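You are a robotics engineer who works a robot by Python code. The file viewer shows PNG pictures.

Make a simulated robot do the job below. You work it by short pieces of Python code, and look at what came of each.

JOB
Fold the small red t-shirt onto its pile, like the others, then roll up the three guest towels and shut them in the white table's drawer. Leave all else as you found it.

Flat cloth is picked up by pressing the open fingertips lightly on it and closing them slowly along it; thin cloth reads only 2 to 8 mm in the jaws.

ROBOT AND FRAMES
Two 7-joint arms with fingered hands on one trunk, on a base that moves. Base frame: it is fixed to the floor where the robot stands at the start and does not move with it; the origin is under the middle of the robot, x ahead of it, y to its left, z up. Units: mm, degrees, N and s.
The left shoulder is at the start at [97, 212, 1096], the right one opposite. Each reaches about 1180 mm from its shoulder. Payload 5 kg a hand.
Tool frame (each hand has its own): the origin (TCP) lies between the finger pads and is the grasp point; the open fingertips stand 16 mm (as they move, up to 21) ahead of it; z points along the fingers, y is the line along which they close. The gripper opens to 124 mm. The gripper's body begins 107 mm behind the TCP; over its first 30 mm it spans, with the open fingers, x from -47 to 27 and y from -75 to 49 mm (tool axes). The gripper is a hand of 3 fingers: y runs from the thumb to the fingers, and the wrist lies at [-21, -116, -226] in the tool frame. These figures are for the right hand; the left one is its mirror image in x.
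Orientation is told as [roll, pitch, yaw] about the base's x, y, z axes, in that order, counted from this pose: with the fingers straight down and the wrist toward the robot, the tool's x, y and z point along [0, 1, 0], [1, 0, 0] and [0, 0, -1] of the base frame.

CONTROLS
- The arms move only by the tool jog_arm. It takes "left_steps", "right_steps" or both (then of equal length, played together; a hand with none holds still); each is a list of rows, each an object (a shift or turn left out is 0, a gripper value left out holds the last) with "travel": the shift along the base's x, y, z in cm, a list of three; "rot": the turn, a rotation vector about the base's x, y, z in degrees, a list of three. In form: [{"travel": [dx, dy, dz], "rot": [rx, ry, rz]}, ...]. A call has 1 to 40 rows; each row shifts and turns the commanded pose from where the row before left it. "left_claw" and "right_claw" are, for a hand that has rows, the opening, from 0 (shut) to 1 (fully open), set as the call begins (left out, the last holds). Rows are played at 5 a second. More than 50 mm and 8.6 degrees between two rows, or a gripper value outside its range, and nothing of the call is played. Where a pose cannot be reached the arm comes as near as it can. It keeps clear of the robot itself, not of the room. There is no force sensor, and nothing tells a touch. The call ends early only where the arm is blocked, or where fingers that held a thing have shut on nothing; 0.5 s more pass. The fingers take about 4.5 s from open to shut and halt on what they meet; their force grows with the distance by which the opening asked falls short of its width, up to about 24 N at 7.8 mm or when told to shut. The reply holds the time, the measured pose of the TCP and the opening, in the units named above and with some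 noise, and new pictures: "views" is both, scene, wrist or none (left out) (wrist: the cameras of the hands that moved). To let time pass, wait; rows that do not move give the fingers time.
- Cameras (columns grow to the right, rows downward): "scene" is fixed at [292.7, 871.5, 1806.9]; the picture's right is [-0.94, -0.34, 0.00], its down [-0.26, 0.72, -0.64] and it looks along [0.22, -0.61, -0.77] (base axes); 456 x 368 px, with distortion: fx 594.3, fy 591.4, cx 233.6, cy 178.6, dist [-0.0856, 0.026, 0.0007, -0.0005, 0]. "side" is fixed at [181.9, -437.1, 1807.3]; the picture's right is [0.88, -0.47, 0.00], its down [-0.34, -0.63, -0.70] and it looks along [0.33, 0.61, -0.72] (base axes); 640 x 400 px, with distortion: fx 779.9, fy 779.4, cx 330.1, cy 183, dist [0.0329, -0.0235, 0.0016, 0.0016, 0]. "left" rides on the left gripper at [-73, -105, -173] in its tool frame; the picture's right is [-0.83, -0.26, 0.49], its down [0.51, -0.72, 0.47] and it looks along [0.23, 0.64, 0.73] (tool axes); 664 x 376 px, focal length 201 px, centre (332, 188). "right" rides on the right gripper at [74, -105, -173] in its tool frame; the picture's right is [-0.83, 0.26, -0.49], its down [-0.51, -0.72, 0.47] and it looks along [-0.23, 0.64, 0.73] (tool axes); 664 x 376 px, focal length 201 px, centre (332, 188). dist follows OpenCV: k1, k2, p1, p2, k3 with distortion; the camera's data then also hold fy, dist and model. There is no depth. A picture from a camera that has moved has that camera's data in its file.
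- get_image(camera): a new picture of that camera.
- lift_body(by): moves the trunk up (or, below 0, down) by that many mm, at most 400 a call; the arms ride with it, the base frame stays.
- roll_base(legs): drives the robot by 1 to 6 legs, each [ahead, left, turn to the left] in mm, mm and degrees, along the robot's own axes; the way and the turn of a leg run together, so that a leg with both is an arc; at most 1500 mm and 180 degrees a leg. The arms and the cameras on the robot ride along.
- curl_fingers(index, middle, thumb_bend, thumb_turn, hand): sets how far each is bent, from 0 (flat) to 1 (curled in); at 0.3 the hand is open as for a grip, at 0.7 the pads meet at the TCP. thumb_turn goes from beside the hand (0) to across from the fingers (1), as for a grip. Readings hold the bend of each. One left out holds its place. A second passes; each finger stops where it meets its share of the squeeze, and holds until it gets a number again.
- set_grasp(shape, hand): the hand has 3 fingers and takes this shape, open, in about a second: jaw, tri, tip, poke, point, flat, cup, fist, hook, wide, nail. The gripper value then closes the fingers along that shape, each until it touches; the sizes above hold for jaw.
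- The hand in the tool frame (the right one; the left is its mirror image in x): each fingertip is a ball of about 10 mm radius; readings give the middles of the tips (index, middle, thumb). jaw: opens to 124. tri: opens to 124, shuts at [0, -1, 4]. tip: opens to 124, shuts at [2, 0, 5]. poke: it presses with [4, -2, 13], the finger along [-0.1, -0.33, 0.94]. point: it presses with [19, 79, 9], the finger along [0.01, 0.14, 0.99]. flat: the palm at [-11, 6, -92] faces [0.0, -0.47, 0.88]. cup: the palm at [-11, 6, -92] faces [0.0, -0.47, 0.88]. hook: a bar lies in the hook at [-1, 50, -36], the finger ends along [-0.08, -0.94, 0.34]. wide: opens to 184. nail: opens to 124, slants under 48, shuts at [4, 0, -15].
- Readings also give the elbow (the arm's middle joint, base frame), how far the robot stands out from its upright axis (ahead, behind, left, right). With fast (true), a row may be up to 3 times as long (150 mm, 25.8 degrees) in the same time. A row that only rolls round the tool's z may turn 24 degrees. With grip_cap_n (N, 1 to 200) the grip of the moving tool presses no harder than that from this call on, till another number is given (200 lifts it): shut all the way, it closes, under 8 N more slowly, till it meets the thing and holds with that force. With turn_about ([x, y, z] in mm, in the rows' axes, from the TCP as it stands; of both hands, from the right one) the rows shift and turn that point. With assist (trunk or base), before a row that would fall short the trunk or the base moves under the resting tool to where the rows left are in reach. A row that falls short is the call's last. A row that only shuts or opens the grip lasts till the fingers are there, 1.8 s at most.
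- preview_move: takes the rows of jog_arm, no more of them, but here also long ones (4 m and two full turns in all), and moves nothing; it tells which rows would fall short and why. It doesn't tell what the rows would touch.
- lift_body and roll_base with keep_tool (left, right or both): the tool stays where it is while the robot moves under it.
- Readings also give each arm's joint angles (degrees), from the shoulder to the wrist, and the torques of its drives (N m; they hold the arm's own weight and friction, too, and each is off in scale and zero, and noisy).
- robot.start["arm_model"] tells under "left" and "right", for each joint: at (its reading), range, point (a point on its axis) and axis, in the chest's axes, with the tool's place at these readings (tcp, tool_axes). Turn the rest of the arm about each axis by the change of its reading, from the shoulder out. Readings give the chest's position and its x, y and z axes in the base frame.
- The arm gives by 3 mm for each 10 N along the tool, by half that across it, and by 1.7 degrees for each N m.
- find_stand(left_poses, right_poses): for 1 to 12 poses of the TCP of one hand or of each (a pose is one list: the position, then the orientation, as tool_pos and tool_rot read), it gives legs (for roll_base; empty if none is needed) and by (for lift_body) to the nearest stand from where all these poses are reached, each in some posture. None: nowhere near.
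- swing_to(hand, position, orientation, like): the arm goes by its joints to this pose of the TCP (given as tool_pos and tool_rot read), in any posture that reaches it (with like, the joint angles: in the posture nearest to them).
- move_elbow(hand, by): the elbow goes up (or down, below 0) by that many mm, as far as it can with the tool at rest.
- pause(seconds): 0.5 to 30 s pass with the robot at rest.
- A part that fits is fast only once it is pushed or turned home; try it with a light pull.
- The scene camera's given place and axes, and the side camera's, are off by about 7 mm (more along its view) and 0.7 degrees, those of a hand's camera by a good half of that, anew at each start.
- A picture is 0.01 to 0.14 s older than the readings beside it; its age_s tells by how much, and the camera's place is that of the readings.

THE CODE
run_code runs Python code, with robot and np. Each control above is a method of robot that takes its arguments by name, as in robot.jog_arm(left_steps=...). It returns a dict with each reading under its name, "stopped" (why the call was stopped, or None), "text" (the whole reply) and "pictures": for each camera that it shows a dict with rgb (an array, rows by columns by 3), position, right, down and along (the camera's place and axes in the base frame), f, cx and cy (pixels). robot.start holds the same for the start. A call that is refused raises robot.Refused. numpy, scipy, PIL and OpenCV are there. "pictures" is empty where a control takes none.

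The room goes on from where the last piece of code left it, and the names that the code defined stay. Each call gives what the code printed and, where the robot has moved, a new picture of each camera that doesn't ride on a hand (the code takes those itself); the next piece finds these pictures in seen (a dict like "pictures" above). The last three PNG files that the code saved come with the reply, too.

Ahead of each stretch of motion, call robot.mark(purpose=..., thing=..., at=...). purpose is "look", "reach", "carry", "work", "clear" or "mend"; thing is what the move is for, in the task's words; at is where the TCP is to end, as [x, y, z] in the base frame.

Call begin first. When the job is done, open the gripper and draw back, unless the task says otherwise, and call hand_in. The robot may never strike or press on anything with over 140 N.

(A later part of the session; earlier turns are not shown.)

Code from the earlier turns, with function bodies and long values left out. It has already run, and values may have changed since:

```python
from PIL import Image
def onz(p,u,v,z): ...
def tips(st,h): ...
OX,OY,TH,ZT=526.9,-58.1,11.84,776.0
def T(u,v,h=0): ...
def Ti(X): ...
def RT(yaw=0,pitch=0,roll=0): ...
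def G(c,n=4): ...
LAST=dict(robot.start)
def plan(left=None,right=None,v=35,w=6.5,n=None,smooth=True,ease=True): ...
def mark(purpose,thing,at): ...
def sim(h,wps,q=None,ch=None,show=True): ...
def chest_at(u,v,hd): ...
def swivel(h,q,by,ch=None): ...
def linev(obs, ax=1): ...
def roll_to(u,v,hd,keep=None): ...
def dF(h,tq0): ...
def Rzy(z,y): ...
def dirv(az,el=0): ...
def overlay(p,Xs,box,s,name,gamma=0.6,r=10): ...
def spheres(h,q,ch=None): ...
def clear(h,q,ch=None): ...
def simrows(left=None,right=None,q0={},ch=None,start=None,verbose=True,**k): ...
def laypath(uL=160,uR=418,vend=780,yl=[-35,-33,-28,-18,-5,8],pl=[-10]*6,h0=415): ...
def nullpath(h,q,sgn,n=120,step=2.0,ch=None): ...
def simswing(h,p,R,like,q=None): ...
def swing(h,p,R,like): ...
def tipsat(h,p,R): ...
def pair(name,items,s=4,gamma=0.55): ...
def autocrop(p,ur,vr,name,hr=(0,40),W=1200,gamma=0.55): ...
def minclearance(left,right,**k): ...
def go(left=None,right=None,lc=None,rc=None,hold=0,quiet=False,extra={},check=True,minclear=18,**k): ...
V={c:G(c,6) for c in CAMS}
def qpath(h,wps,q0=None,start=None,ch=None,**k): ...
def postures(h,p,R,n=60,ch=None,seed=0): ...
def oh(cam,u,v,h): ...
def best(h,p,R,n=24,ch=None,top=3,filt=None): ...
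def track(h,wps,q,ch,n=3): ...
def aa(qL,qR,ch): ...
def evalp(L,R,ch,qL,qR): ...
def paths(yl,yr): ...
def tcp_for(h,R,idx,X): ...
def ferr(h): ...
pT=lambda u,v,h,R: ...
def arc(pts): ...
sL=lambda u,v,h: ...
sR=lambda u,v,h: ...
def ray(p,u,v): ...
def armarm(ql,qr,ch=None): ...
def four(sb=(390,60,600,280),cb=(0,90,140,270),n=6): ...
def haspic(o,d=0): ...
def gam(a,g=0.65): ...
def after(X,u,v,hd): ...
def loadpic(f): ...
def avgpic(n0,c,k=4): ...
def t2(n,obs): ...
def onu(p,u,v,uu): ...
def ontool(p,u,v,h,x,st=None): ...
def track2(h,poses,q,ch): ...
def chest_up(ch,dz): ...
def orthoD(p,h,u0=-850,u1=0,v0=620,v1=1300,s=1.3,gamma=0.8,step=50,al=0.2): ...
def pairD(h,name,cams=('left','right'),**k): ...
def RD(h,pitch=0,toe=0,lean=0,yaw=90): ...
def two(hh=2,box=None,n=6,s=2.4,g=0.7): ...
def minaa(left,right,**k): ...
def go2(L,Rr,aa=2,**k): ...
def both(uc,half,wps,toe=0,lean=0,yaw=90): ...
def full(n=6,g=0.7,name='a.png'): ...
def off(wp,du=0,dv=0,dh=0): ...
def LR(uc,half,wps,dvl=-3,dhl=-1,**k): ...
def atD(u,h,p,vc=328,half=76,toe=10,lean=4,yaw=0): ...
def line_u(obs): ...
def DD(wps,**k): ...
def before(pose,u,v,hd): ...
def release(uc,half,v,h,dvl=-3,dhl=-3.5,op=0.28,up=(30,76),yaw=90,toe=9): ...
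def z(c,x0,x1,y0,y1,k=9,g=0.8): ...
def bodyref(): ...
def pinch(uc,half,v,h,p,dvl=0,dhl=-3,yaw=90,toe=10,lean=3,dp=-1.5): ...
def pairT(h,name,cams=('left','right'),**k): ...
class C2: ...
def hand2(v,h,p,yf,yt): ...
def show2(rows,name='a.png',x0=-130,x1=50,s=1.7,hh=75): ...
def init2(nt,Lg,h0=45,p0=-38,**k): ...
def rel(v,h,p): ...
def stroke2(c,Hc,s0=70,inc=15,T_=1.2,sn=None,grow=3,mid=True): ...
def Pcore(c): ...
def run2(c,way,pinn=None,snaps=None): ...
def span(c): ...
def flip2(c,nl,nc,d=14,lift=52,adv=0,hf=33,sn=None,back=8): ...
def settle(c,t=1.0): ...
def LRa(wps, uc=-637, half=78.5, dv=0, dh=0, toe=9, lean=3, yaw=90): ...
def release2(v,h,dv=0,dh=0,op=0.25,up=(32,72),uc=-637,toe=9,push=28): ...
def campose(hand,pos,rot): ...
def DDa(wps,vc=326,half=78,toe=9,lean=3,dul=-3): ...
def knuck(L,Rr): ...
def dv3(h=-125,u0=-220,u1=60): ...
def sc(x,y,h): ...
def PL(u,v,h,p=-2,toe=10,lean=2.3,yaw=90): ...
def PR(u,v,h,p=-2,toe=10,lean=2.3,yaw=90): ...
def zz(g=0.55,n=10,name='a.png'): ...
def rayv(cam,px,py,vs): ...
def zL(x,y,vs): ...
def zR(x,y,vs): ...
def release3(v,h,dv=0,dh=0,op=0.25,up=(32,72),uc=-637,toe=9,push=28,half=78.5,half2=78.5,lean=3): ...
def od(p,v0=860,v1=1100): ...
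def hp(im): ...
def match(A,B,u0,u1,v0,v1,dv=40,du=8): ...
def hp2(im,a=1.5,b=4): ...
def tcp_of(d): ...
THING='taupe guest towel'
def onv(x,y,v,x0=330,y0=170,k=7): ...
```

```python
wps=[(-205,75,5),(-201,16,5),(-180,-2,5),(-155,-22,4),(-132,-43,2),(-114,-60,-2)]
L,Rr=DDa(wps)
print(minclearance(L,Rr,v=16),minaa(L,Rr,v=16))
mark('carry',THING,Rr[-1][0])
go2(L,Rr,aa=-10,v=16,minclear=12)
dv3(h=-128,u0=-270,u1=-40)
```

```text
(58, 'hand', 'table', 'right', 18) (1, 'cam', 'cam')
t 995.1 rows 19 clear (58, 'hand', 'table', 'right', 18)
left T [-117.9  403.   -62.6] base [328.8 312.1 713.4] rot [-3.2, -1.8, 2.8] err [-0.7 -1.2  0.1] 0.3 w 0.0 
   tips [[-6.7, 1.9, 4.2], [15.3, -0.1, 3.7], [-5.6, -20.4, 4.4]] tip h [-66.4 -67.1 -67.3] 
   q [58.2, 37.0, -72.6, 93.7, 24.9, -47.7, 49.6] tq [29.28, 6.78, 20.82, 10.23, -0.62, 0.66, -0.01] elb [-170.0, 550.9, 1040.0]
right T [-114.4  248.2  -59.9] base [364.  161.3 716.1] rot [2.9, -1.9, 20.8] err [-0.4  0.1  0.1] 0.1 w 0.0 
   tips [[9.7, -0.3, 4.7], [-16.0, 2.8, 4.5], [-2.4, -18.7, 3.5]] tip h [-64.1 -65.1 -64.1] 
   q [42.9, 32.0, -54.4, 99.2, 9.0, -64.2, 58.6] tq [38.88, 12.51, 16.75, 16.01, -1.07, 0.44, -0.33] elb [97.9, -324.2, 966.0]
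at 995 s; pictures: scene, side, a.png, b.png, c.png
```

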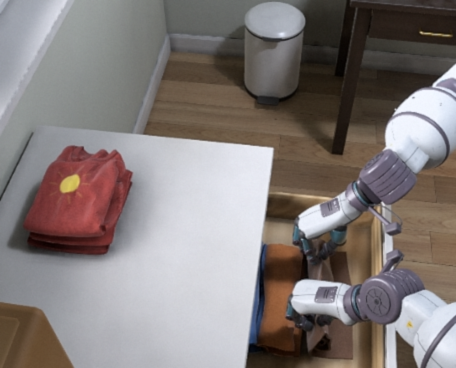

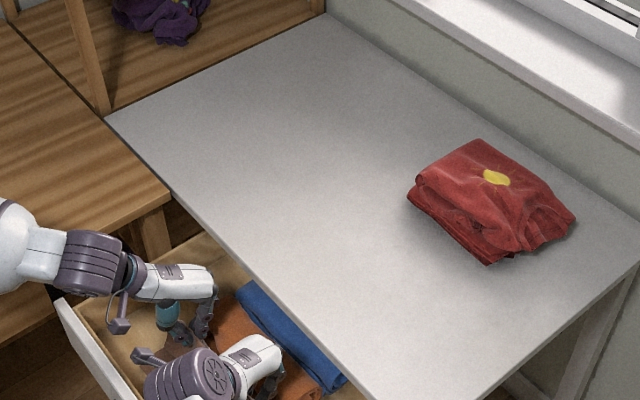

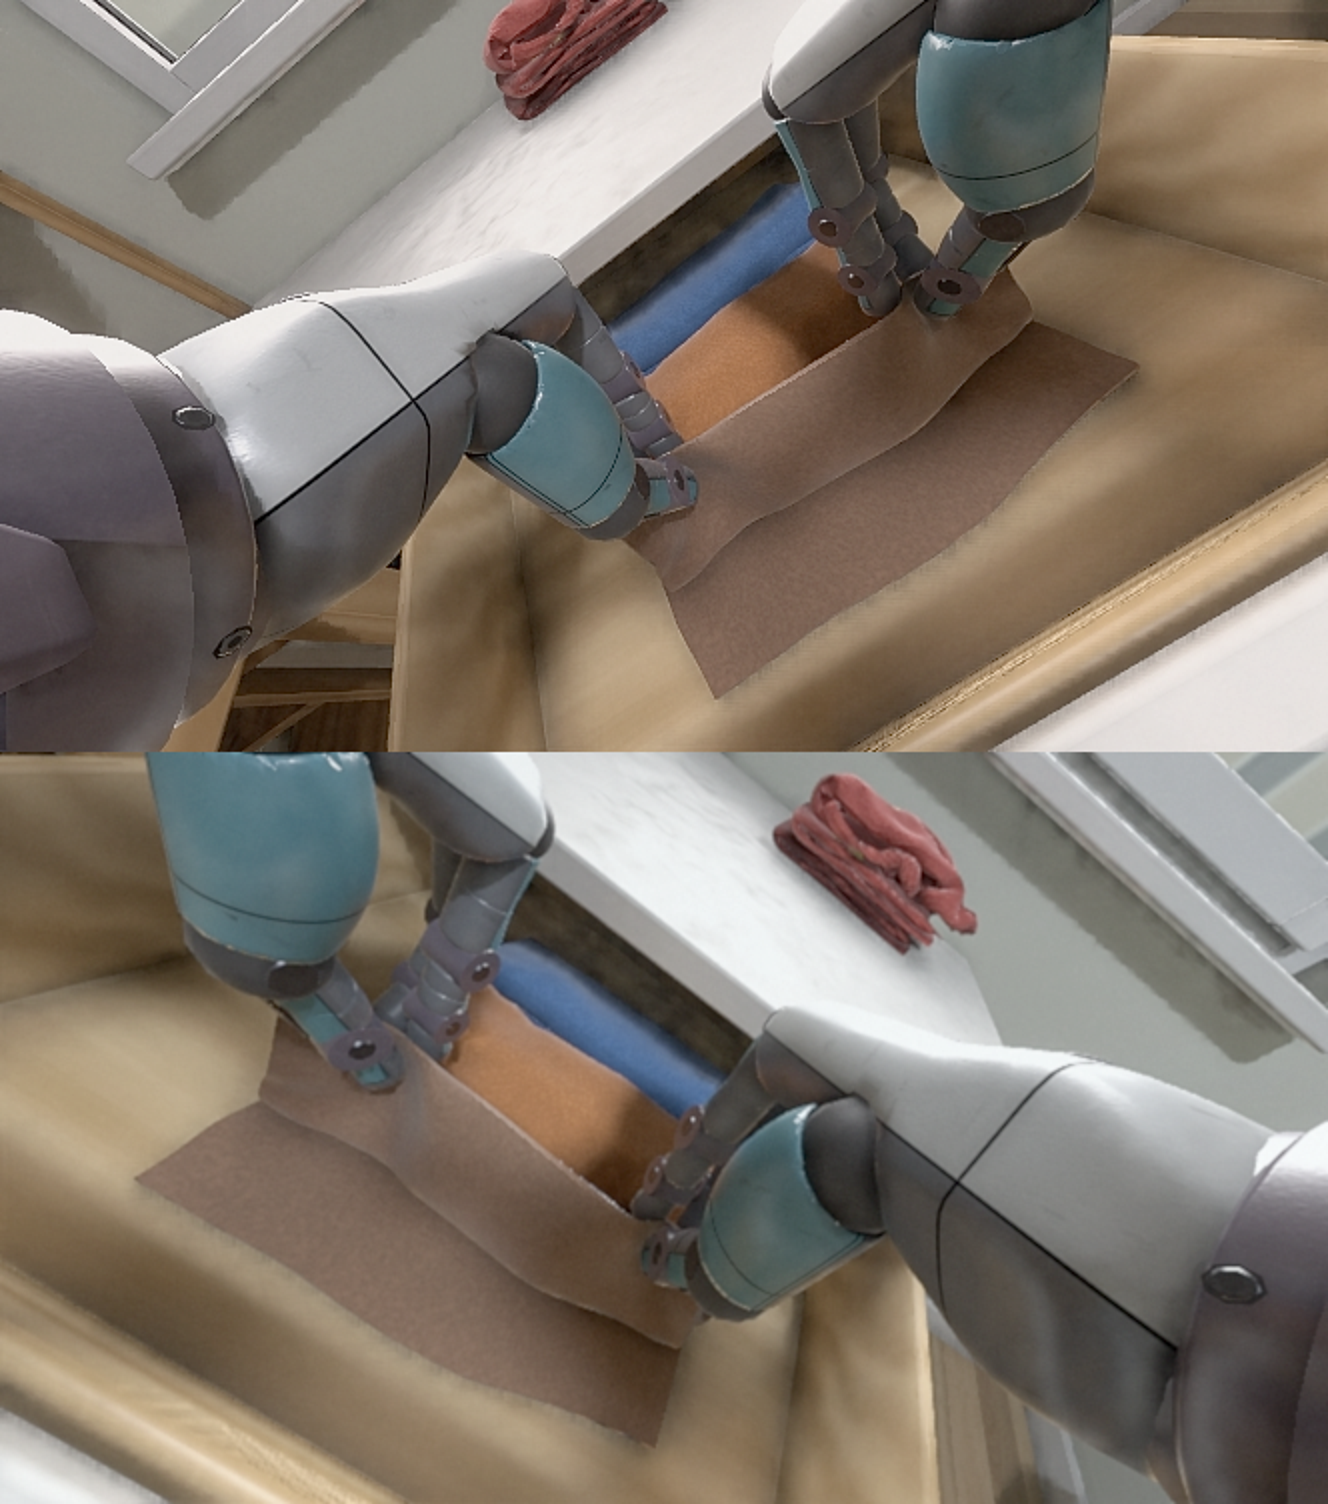

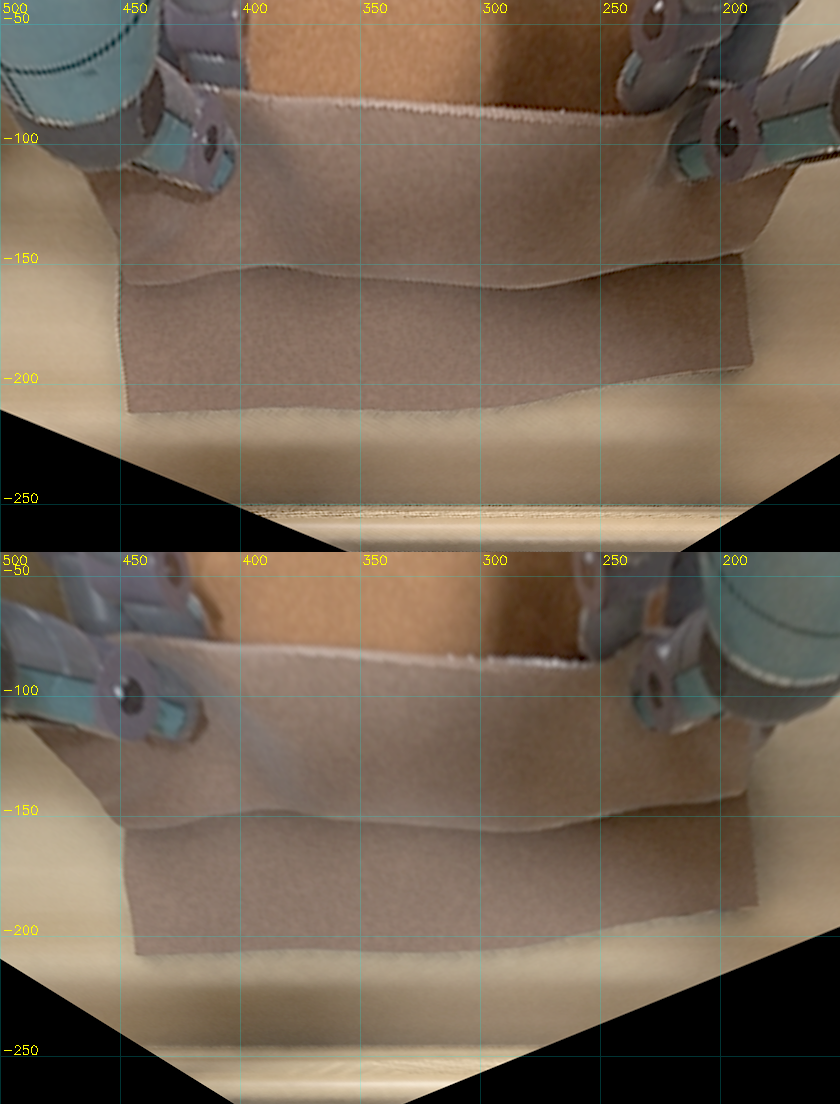

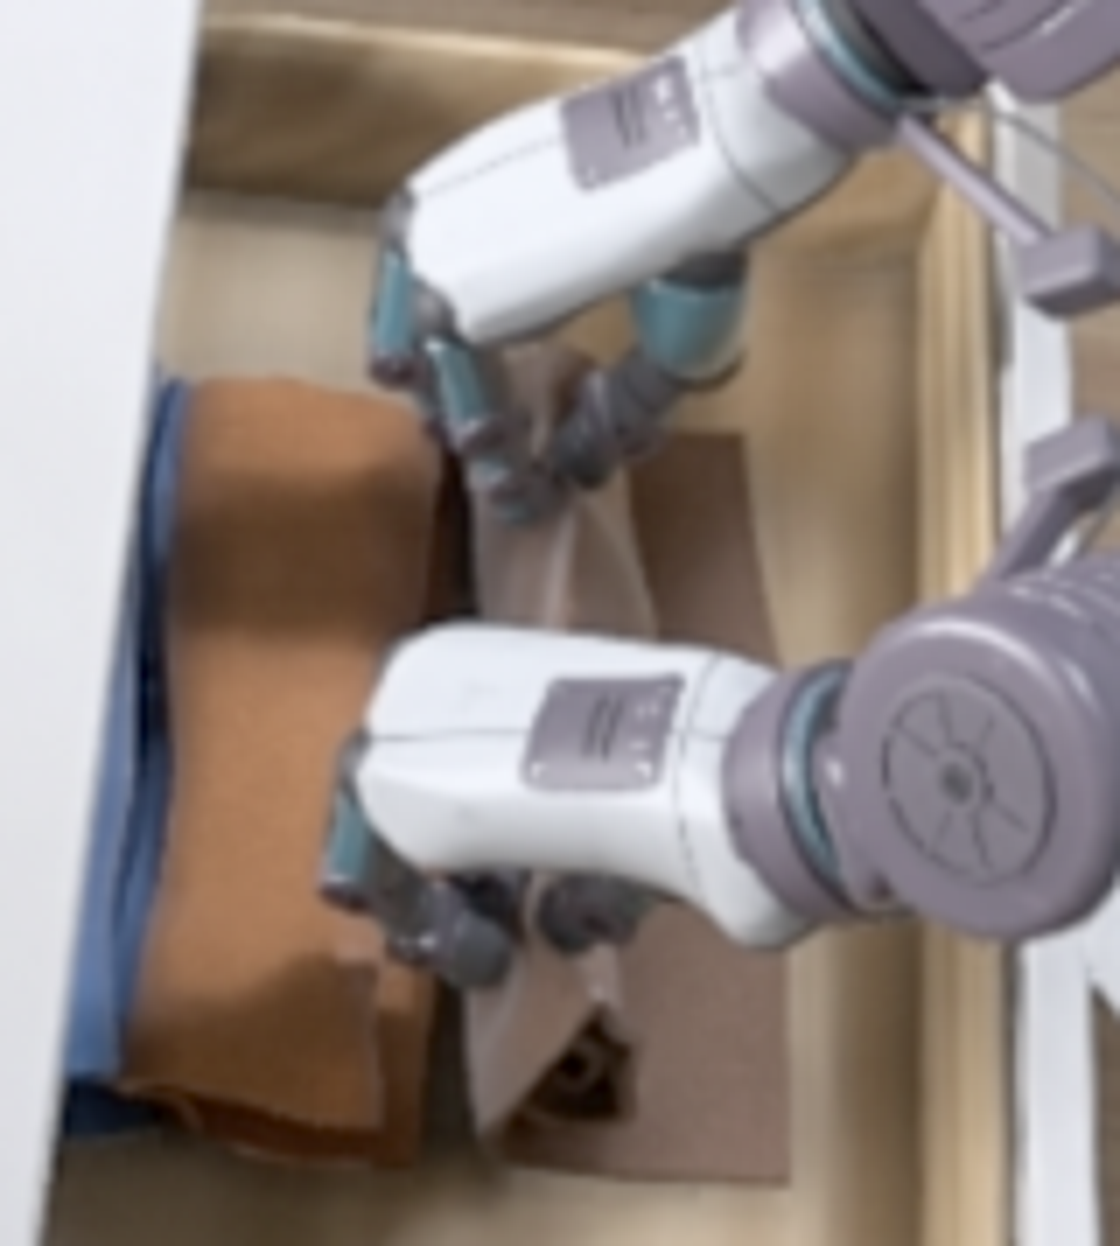

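```python
wps=[(-116,-71,-6),(-128,-75,-12),(-146,-79,-15),(-163,-86,-12),(-177,-95,-6)]
L,Rr=DDa(wps)
print(minclearance(L,Rr,v=9),minaa(L,Rr,v=9))
mark('work',THING,Rr[-1][0])
go2(L,Rr,aa=-10,v=9,w=4,minclear=12)
dv3(h=-120,u0=-270,u1=-40)
```

```text
(33, 'hand', 'dfront', 'left', 10) (10, 'cam', 'cam')
t 997.7 rows 11 clear (33, 'hand', 'dfront', 'left', 10)
left T [-180.1  402.8  -96.1] base [268.  299.2 679.9] rot [-3.0, -6.4, 2.9] err [ 0.2 -1.2  1.6] 0.4 w 0.0 
   tips [[-6.7, 1.9, 4.2], [15.3, 1.7, 4.5], [-5.6, -20.4, 4.4]] tip h [ -99.7 -101.2 -102.4] 
   q [49.4, 40.5, -71.2, 99.6, 10.7, -44.4, 57.6] tq [22.98, 9.41, 14.83, 9.16, -0.14, -0.27, -0.08] elb [-231.0, 553.0, 1016.0]
right T [-176.6  248.   -92.6] base [303.2 148.4 683.4] rot [3.3, -6.0, 20.8] err [0.4 0.1 2.4] 0.3 w 0.0 
   tips [[9.7, -0.3, 4.7], [-16.0, 2.8, 4.5], [-1.9, -18.5, 2.5]] tip h [-96.7 -97.7 -97.1] 
   q [35.3, 33.2, -55.7, 103.8, -2.6, -61.7, 65.4] tq [25.13, 14.01, 9.53, 13.97, -0.06, -0.34, -0.46] elb [51.0, -351.1, 945.9]
at 999 s; pictures: scene, side, a.png, b.png, c.png
```

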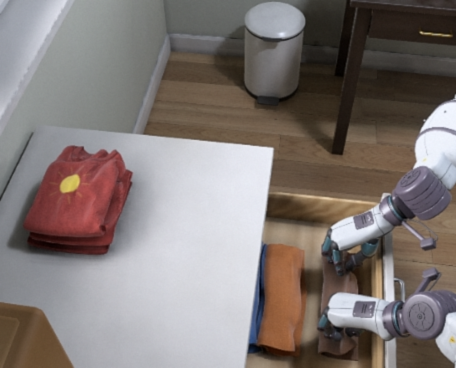

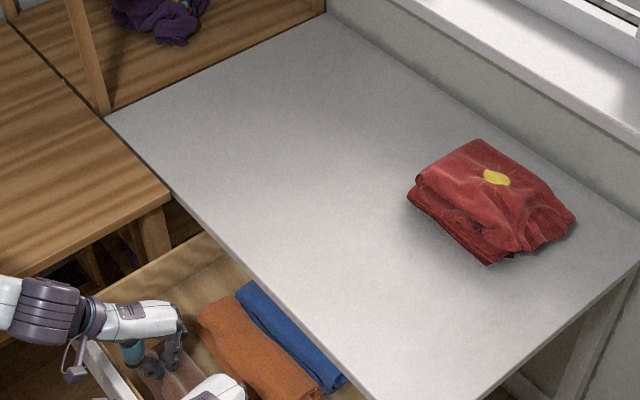

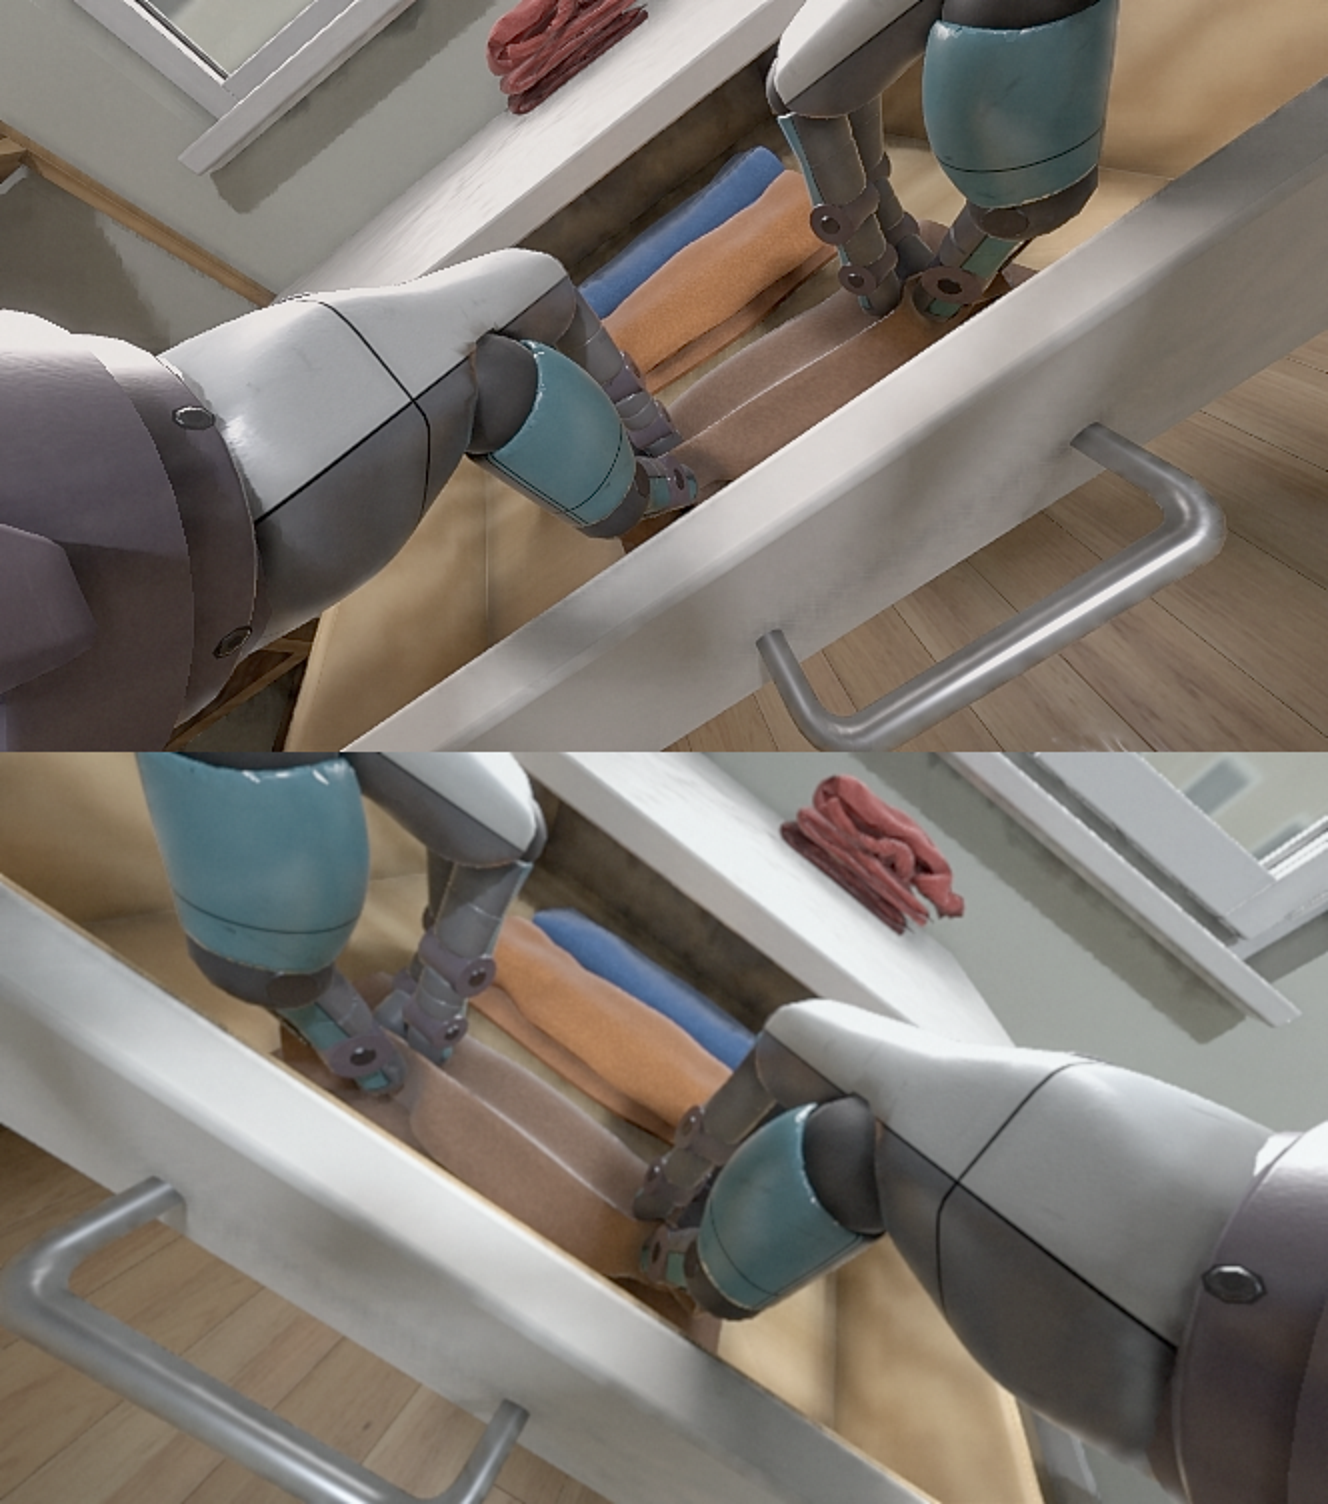

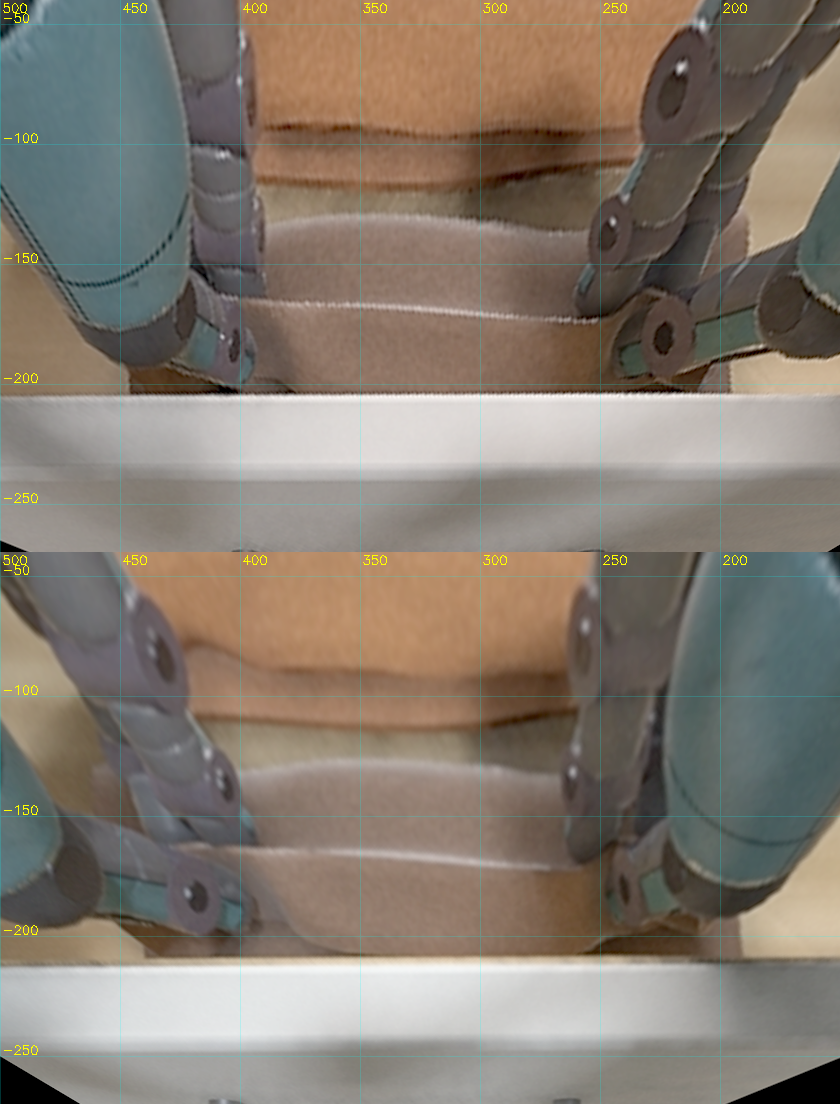

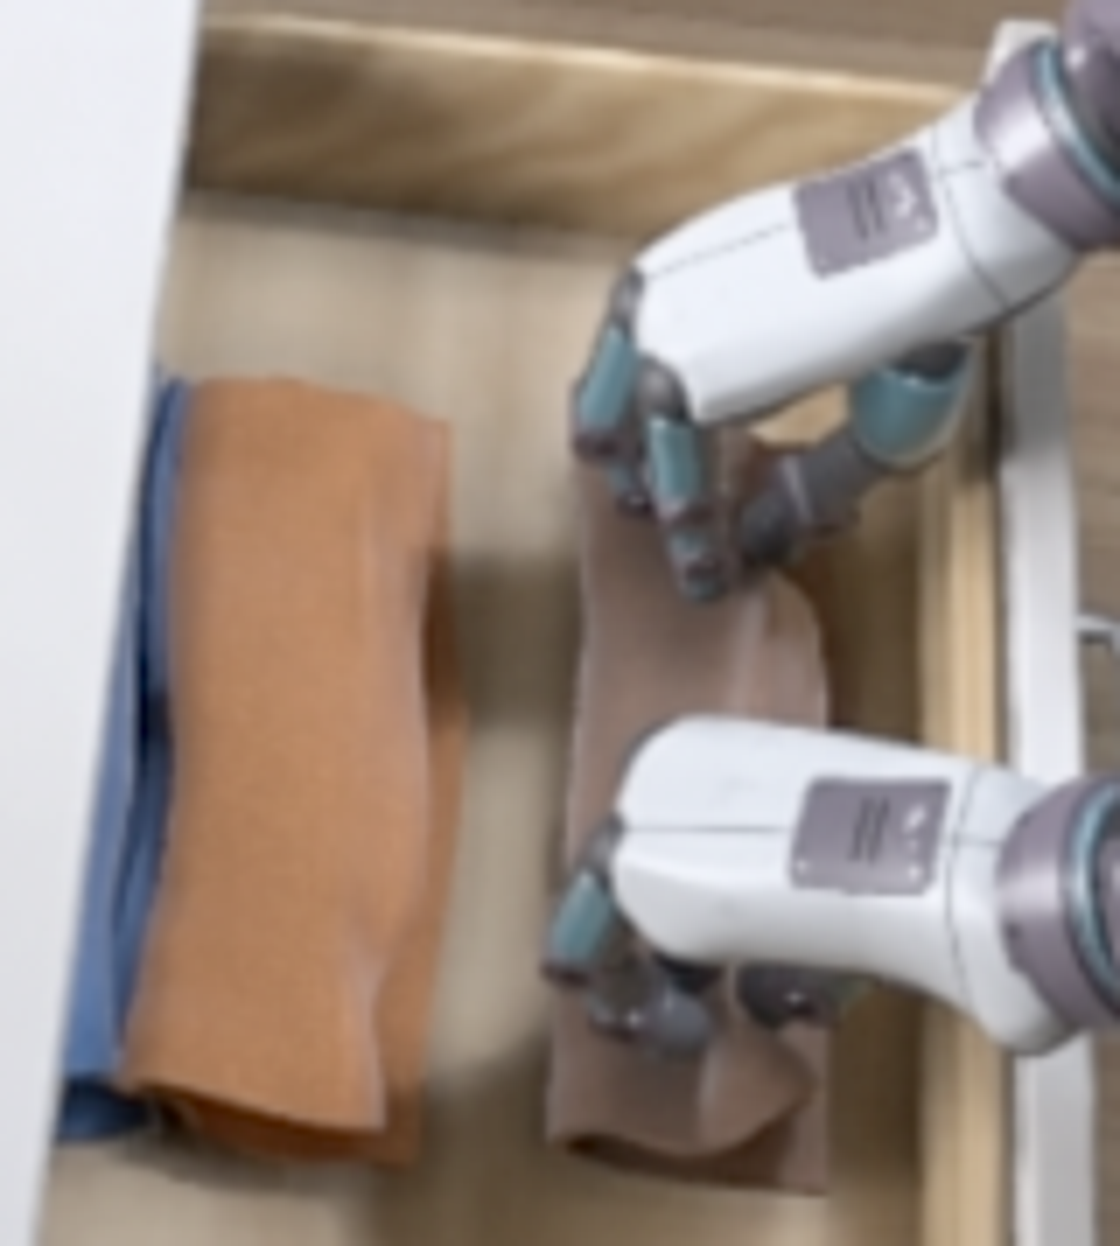

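```python
wps=[(-181,-95,-3),(-186,-95,1),(-190,-95,5),(-194,-95,9),(-197,-94,12),(-198,-92,14)]
L,Rr=DDa(wps)
print(minclearance(L,Rr,n=6,ease=False,v=9,w=8))
mark('clear',THING,Rr[-1][0])
go2(L,Rr,aa=-10,n=6,ease=False,lc=0.23,rc=0.23,quiet=True,v=9,w=8,minclear=12)
L,Rr=DDa([(-197,-70,14),(-195,-30,12),(-200,30,8)])
mark('clear',THING,Rr[-1][0])
go2(L,Rr,aa=-10,v=16,minclear=12)
dv3(h=-115,u0=-270,u1=-40)
```

```text
(35, 'hand', 'dfront', 'left', 0)
t 1003.5 rows 10 clear (51, 'hand', 'dfront', 'left', 0)
left T [-203.1  403.5   27.5] base [245.3 295.1 803.5] rot [-3.0, 7.8, 2.8] err [-0.  -0.6  0.2] 0.2 w 28.5 
   tips [[-8.3, 23.5, 5.6], [16.2, 23.8, 4.6], [-0.6, -25.1, 3.2]] tip h [19.2 18.9 27.8] 
   q [62.4, 43.9, -72.4, 110.7, 36.1, -65.0, 50.4] tq [26.84, 6.0, 21.14, 10.47, -0.22, 0.92, 0.08] elb [-189.9, 593.1, 1084.0]
right T [-199.5  247.7   30.1] base [280.8 143.4 806.1] rot [3.1, 8.2, 20.7] err [ 0.5 -0.2  0.1] 0.3 w 29.1 
   tips [[8.0, 23.4, 4.7], [-14.7, 24.0, 4.7], [0.9, -25.6, 2.6]] tip h [22.5 21.2 31.2] 
   q [44.5, 35.0, -52.5, 114.9, 20.8, -83.8, 58.9] tq [39.02, 10.46, 15.41, 15.73, -0.62, 0.55, -0.34] elb [109.9, -343.0, 982.0]
at 1004 s; pictures: scene, side, a.png, b.png, c.png
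```

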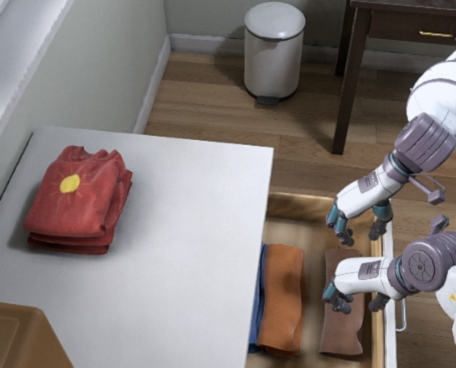

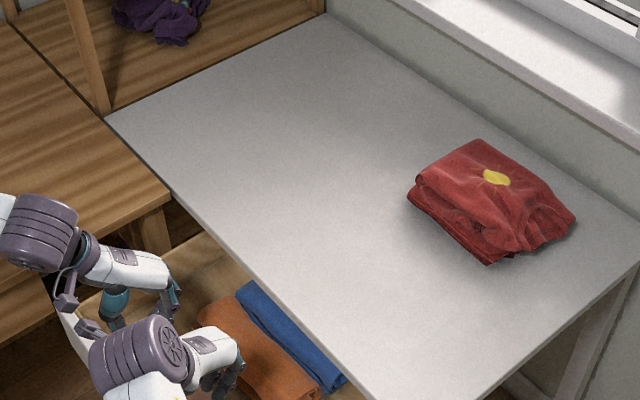

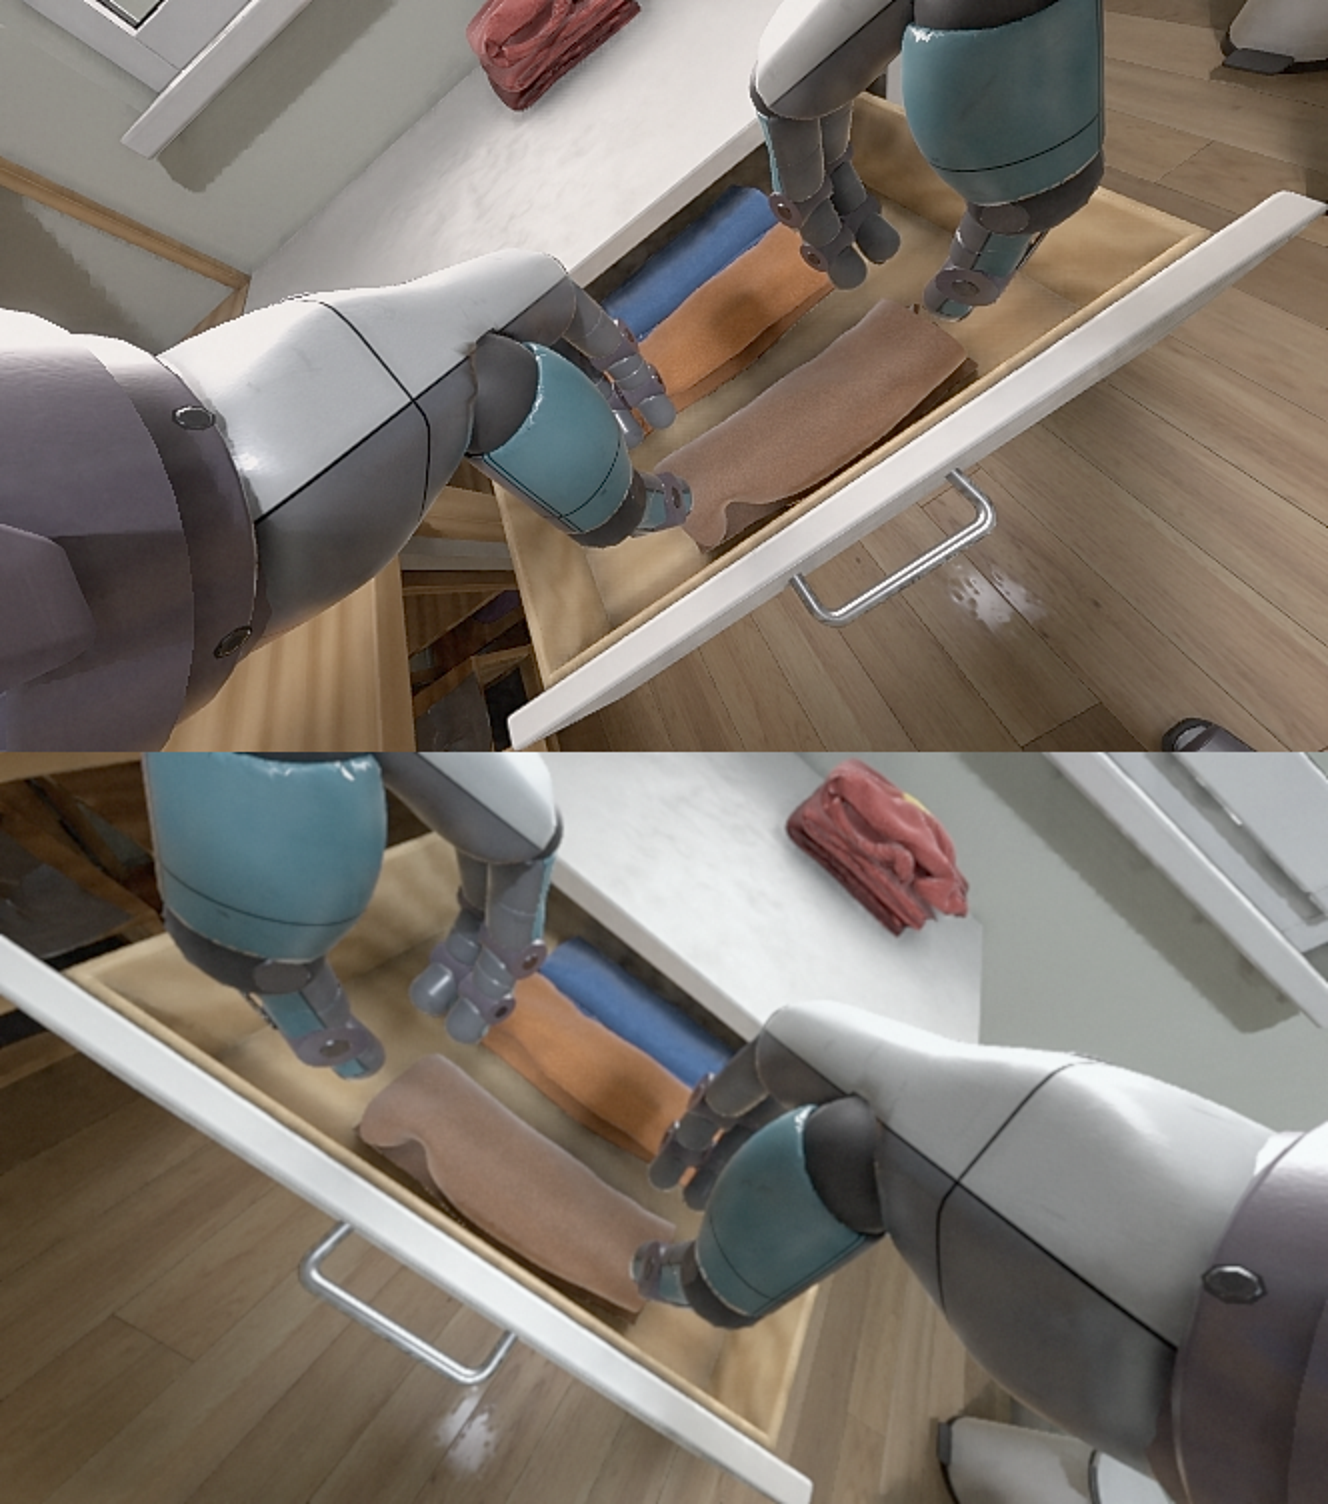

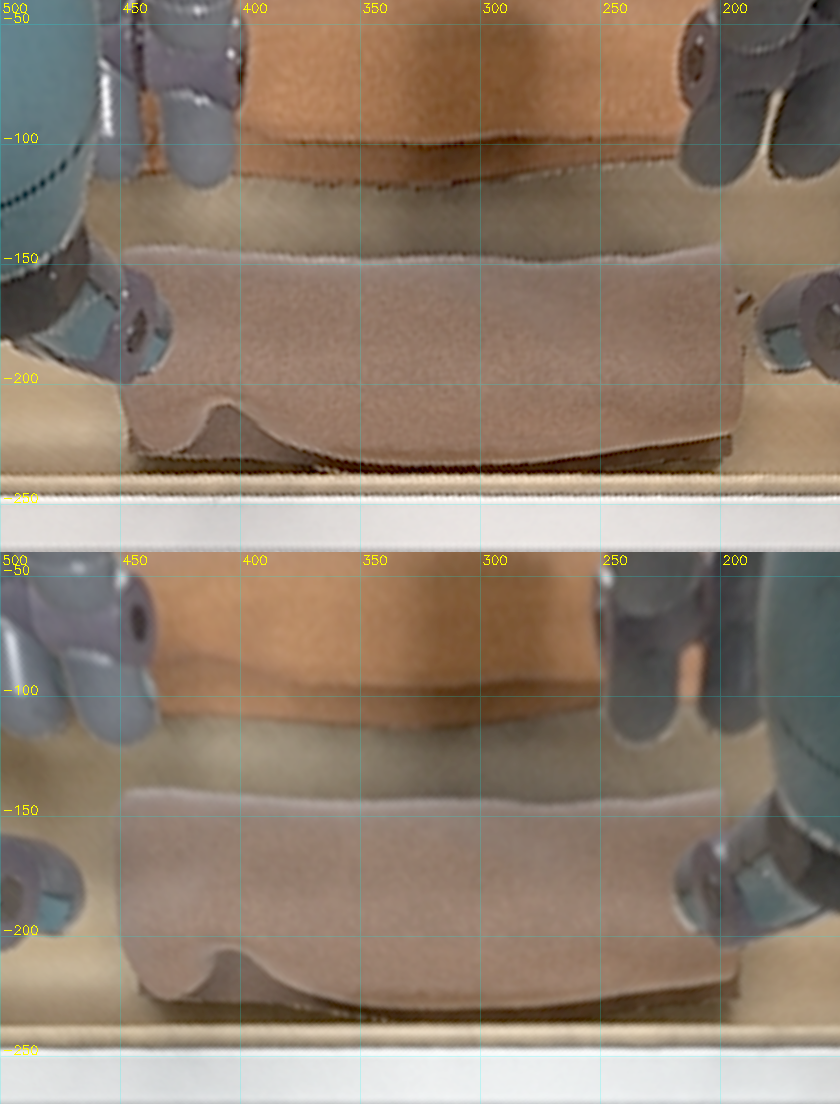

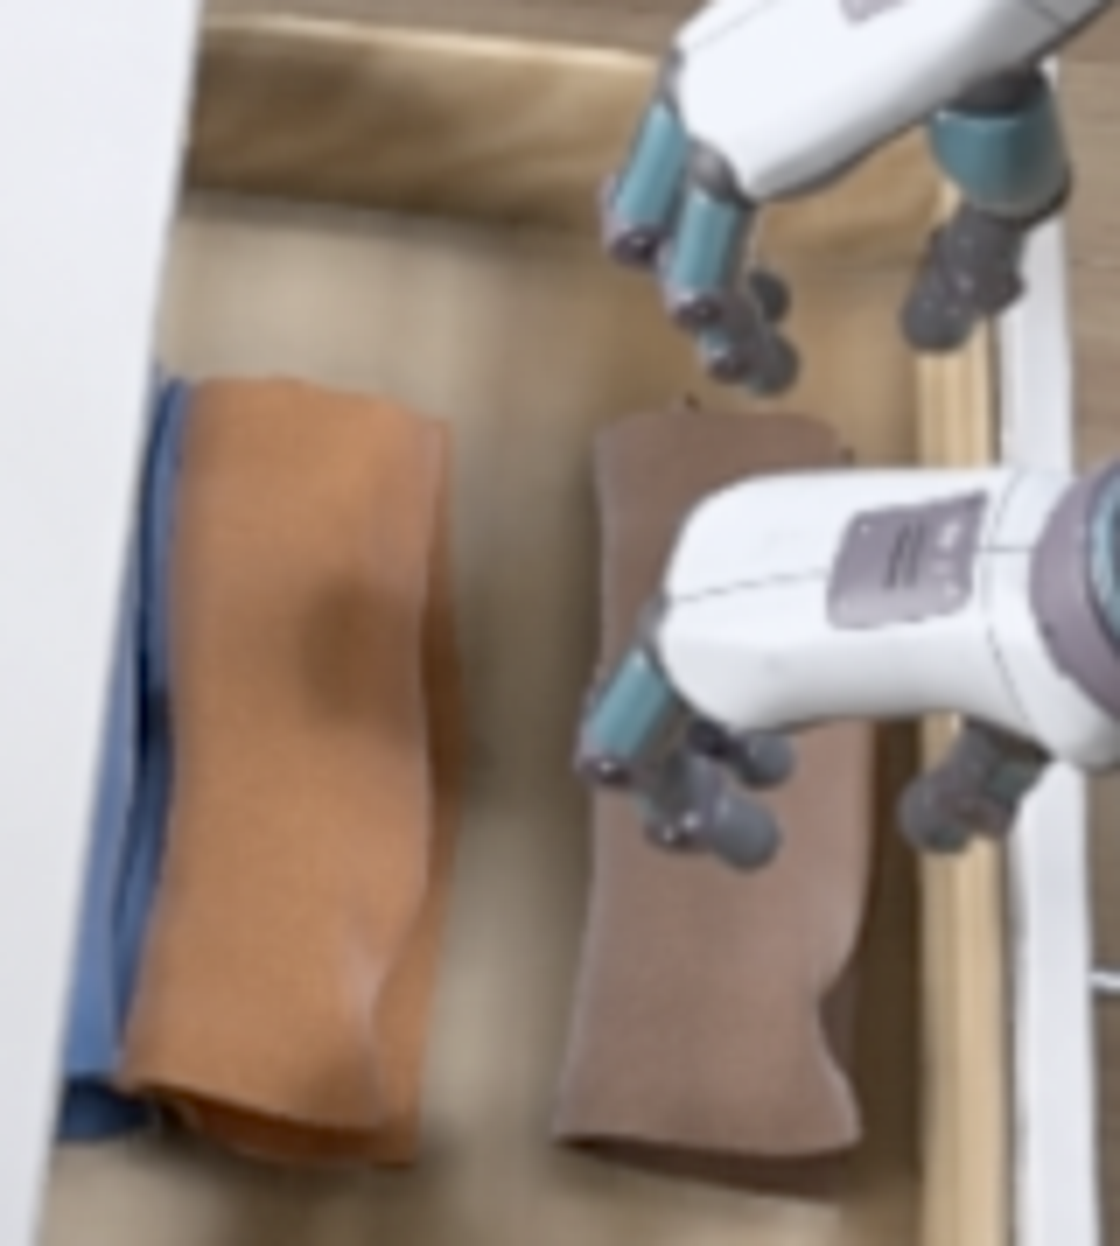

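```python
Rr=[(T(-268,238,28),RT(6,-4,2)),(T(-335,222,-20),RT(3,-26,1)),(T(-335,215,-88),RT(0,-42,0)),(T(-312,215,-110),RT(0,-45,0))]
L=[(T(-225,425,60),RT(-8,6,-3)),(T(-255,450,100),RT(-6,3,-2)),(T(-280,468,130),RT(-4,0,-1)),(T(-290,475,140),RT(-3,0,0))]
q,st=simrows(L,Rr,v=28)
print(minaa(L,Rr,v=28))
o,e=plan(L,Rr+[] ,v=28)
print(robot.preview_move(**o)['text'])
Rp=[(T(-10,215,-110),RT(0,-45,0))]
o2,e2=plan(L+[L[-1]],Rr+Rp,v=28)
print(len(o2['right_steps']),robot.preview_move(**o2)['text'])
print(robot.start['arm_model']['right'])
```

```text
left 12 rows err 0.2 clear (133, 'hand', 'dfront', 0) q [ 61.  61. -68. 133.  30. -71.  61.] elb [-661.  863.  376.] wr [-405.  502.  365.]
right 12 rows err 0.2 clear (37, 'hand', 'dfront', 11) q [ 20.  33. -71. 102. -72. -77. 107.] elb [-644. -205.  139.] wr [-553.  194.  -32.]
  arm-arm (4, 'cam', 'cam', 0)
(4, 'cam', 'cam')
every row is in reach
left fingertips at the last pose, as now bent (base frame): [[170.0, 343.0, 912.0], [167.0, 367.0, 912.0], [121.0, 343.0, 914.0]]
right fingertips at the last pose, as now bent (base frame): [[196.0, 100.0, 679.0], [201.0, 77.0, 679.0], [162.0, 85.0, 646.0]]
22 every row is in reach
left fingertips at the last pose, as now bent (base frame): [[170.0, 343.0, 911.0], [167.0, 367.0, 911.0], [121.0, 343.0, 913.0]]
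right fingertips at the last pose, as now bent (base frame): [[491.0, 162.0, 679.0], [496.0, 139.0, 679.0], [458.0, 146.0, 646.0]]
{'at': [126.61, 47.21, -71.79, 129.78, 65.44, -98.03, 77.19], 'range': [[-66.0, 170.0], [-23.0, 147.0], [-147.0, 147.0], [2.0, 144.0], [-164.0, 164.0], [-115.0, 115.0], [-172.0, 172.0]], 'point': [[20.0, -128.0, 0.0], [20.0, -211.7, 0.0], [98.3, -317.0, 58.1], [294.3, -539.6, 217.8], [309.1, -408.6, 280.0], [290.5, -118.7, 356.0], [343.0, -119.0, 339.7]], 'axis': [[0.0, -1.0, 0.0], [0.5964, 0.0, -0.8027], [0.5453, -0.7338, 0.4052], [-0.7506, -0.2123, 0.6258], [-0.0621, 0.9655, 0.253], [0.2864, -0.2256, 0.9312], [0.9554, -0.0059, -0.2953]], 'slides': [False, False, False, False, False, False, False], 'tcp': [516.5, -98.6, 240.9], 'tool_axes': [[0.0068, 1.0, 0.002], [0.8108, -0.0067, 0.5853], [0.5853, -0.0024, -0.8108]]}
at 1004 s; pictures: scene, side
```

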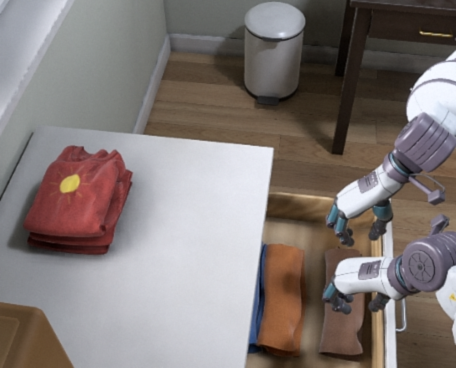

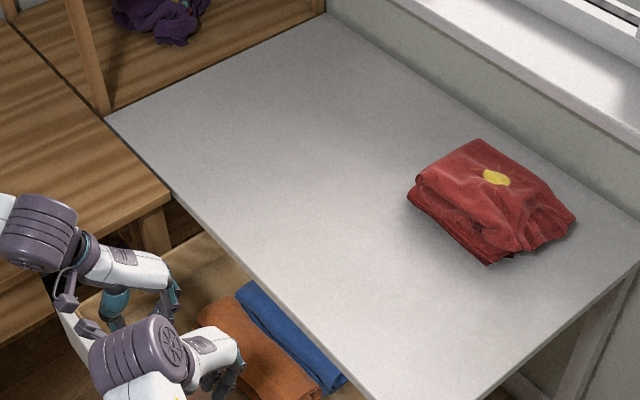

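```python
print('dark table leg',Ti(onz(V['scene'],340,153,0)).round(0),Ti(onz(V['scene'],352,5,ZT)).round(0))
Rr=[(T(-268,238,28),RT(6,-4,2)),(T(-330,222,-20),RT(3,-24,1)),(T(-330,215,-88),RT(0,-39,0)),(T(-311,215,-112),RT(0,-42,0))]
L=[(T(-220,425,60),RT(-8,6,-3)),(T(-245,450,100),RT(-6,3,-2)),(T(-265,468,130),RT(-4,0,-1)),(T(-272,475,140),RT(-3,0,0))]
THING="white table's drawer"
mark('reach',THING,Rr[-1][0])
go2(L,Rr,aa=-10,v=26,lc=0.6,rc=0.0,minclear=15)
dv3(h=-110,u0=-270,u1=60)
```

```text
dark table leg [-245. -729. -776.] [-181. -624.    0.]
t 1006.4 rows 12 clear (32, 'hand', 'dfront', 'right', 11)
left T [-272.5  474.3  139.7] base [162.9 350.2 915.7] rot [-0.2, -0.1, 8.7] err [-0.3 -0.8 -0.3] 0.3 w 71.3 
   tips [[-7.6, 46.2, 5.3], [15.9, 46.1, 5.2], [-0.7, -48.2, 3.1]] tip h [134.5 134.5 136.5] 
   q [61.6, 59.2, -67.4, 131.2, 31.0, -70.3, 59.7] tq [22.4, 10.35, 20.42, 8.75, -0.54, 0.7, 0.06] elb [-286.0, 648.9, 1149.0]
right T [-311.5  214.7 -112.1] base [178.   88.1 663.9] rot [0.0, -42.0, 11.8] err [-0.4 -0.4 -0.1] 0.0 w 0.0 
   tips [[9.0, 5.2, 5.2], [-15.9, 3.6, 3.6], [0.5, -9.4, 2.5]] tip h [-112.5 -112.4 -120.2] 
   q [19.7, 33.5, -69.9, 103.4, -68.2, -75.6, 104.9] tq [13.72, 11.52, 8.38, 19.38, -1.57, -0.52, -0.22] elb [-58.9, -393.0, 917.0]
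at 1006 s; pictures: scene, side, a.png, b.png, c.png
```

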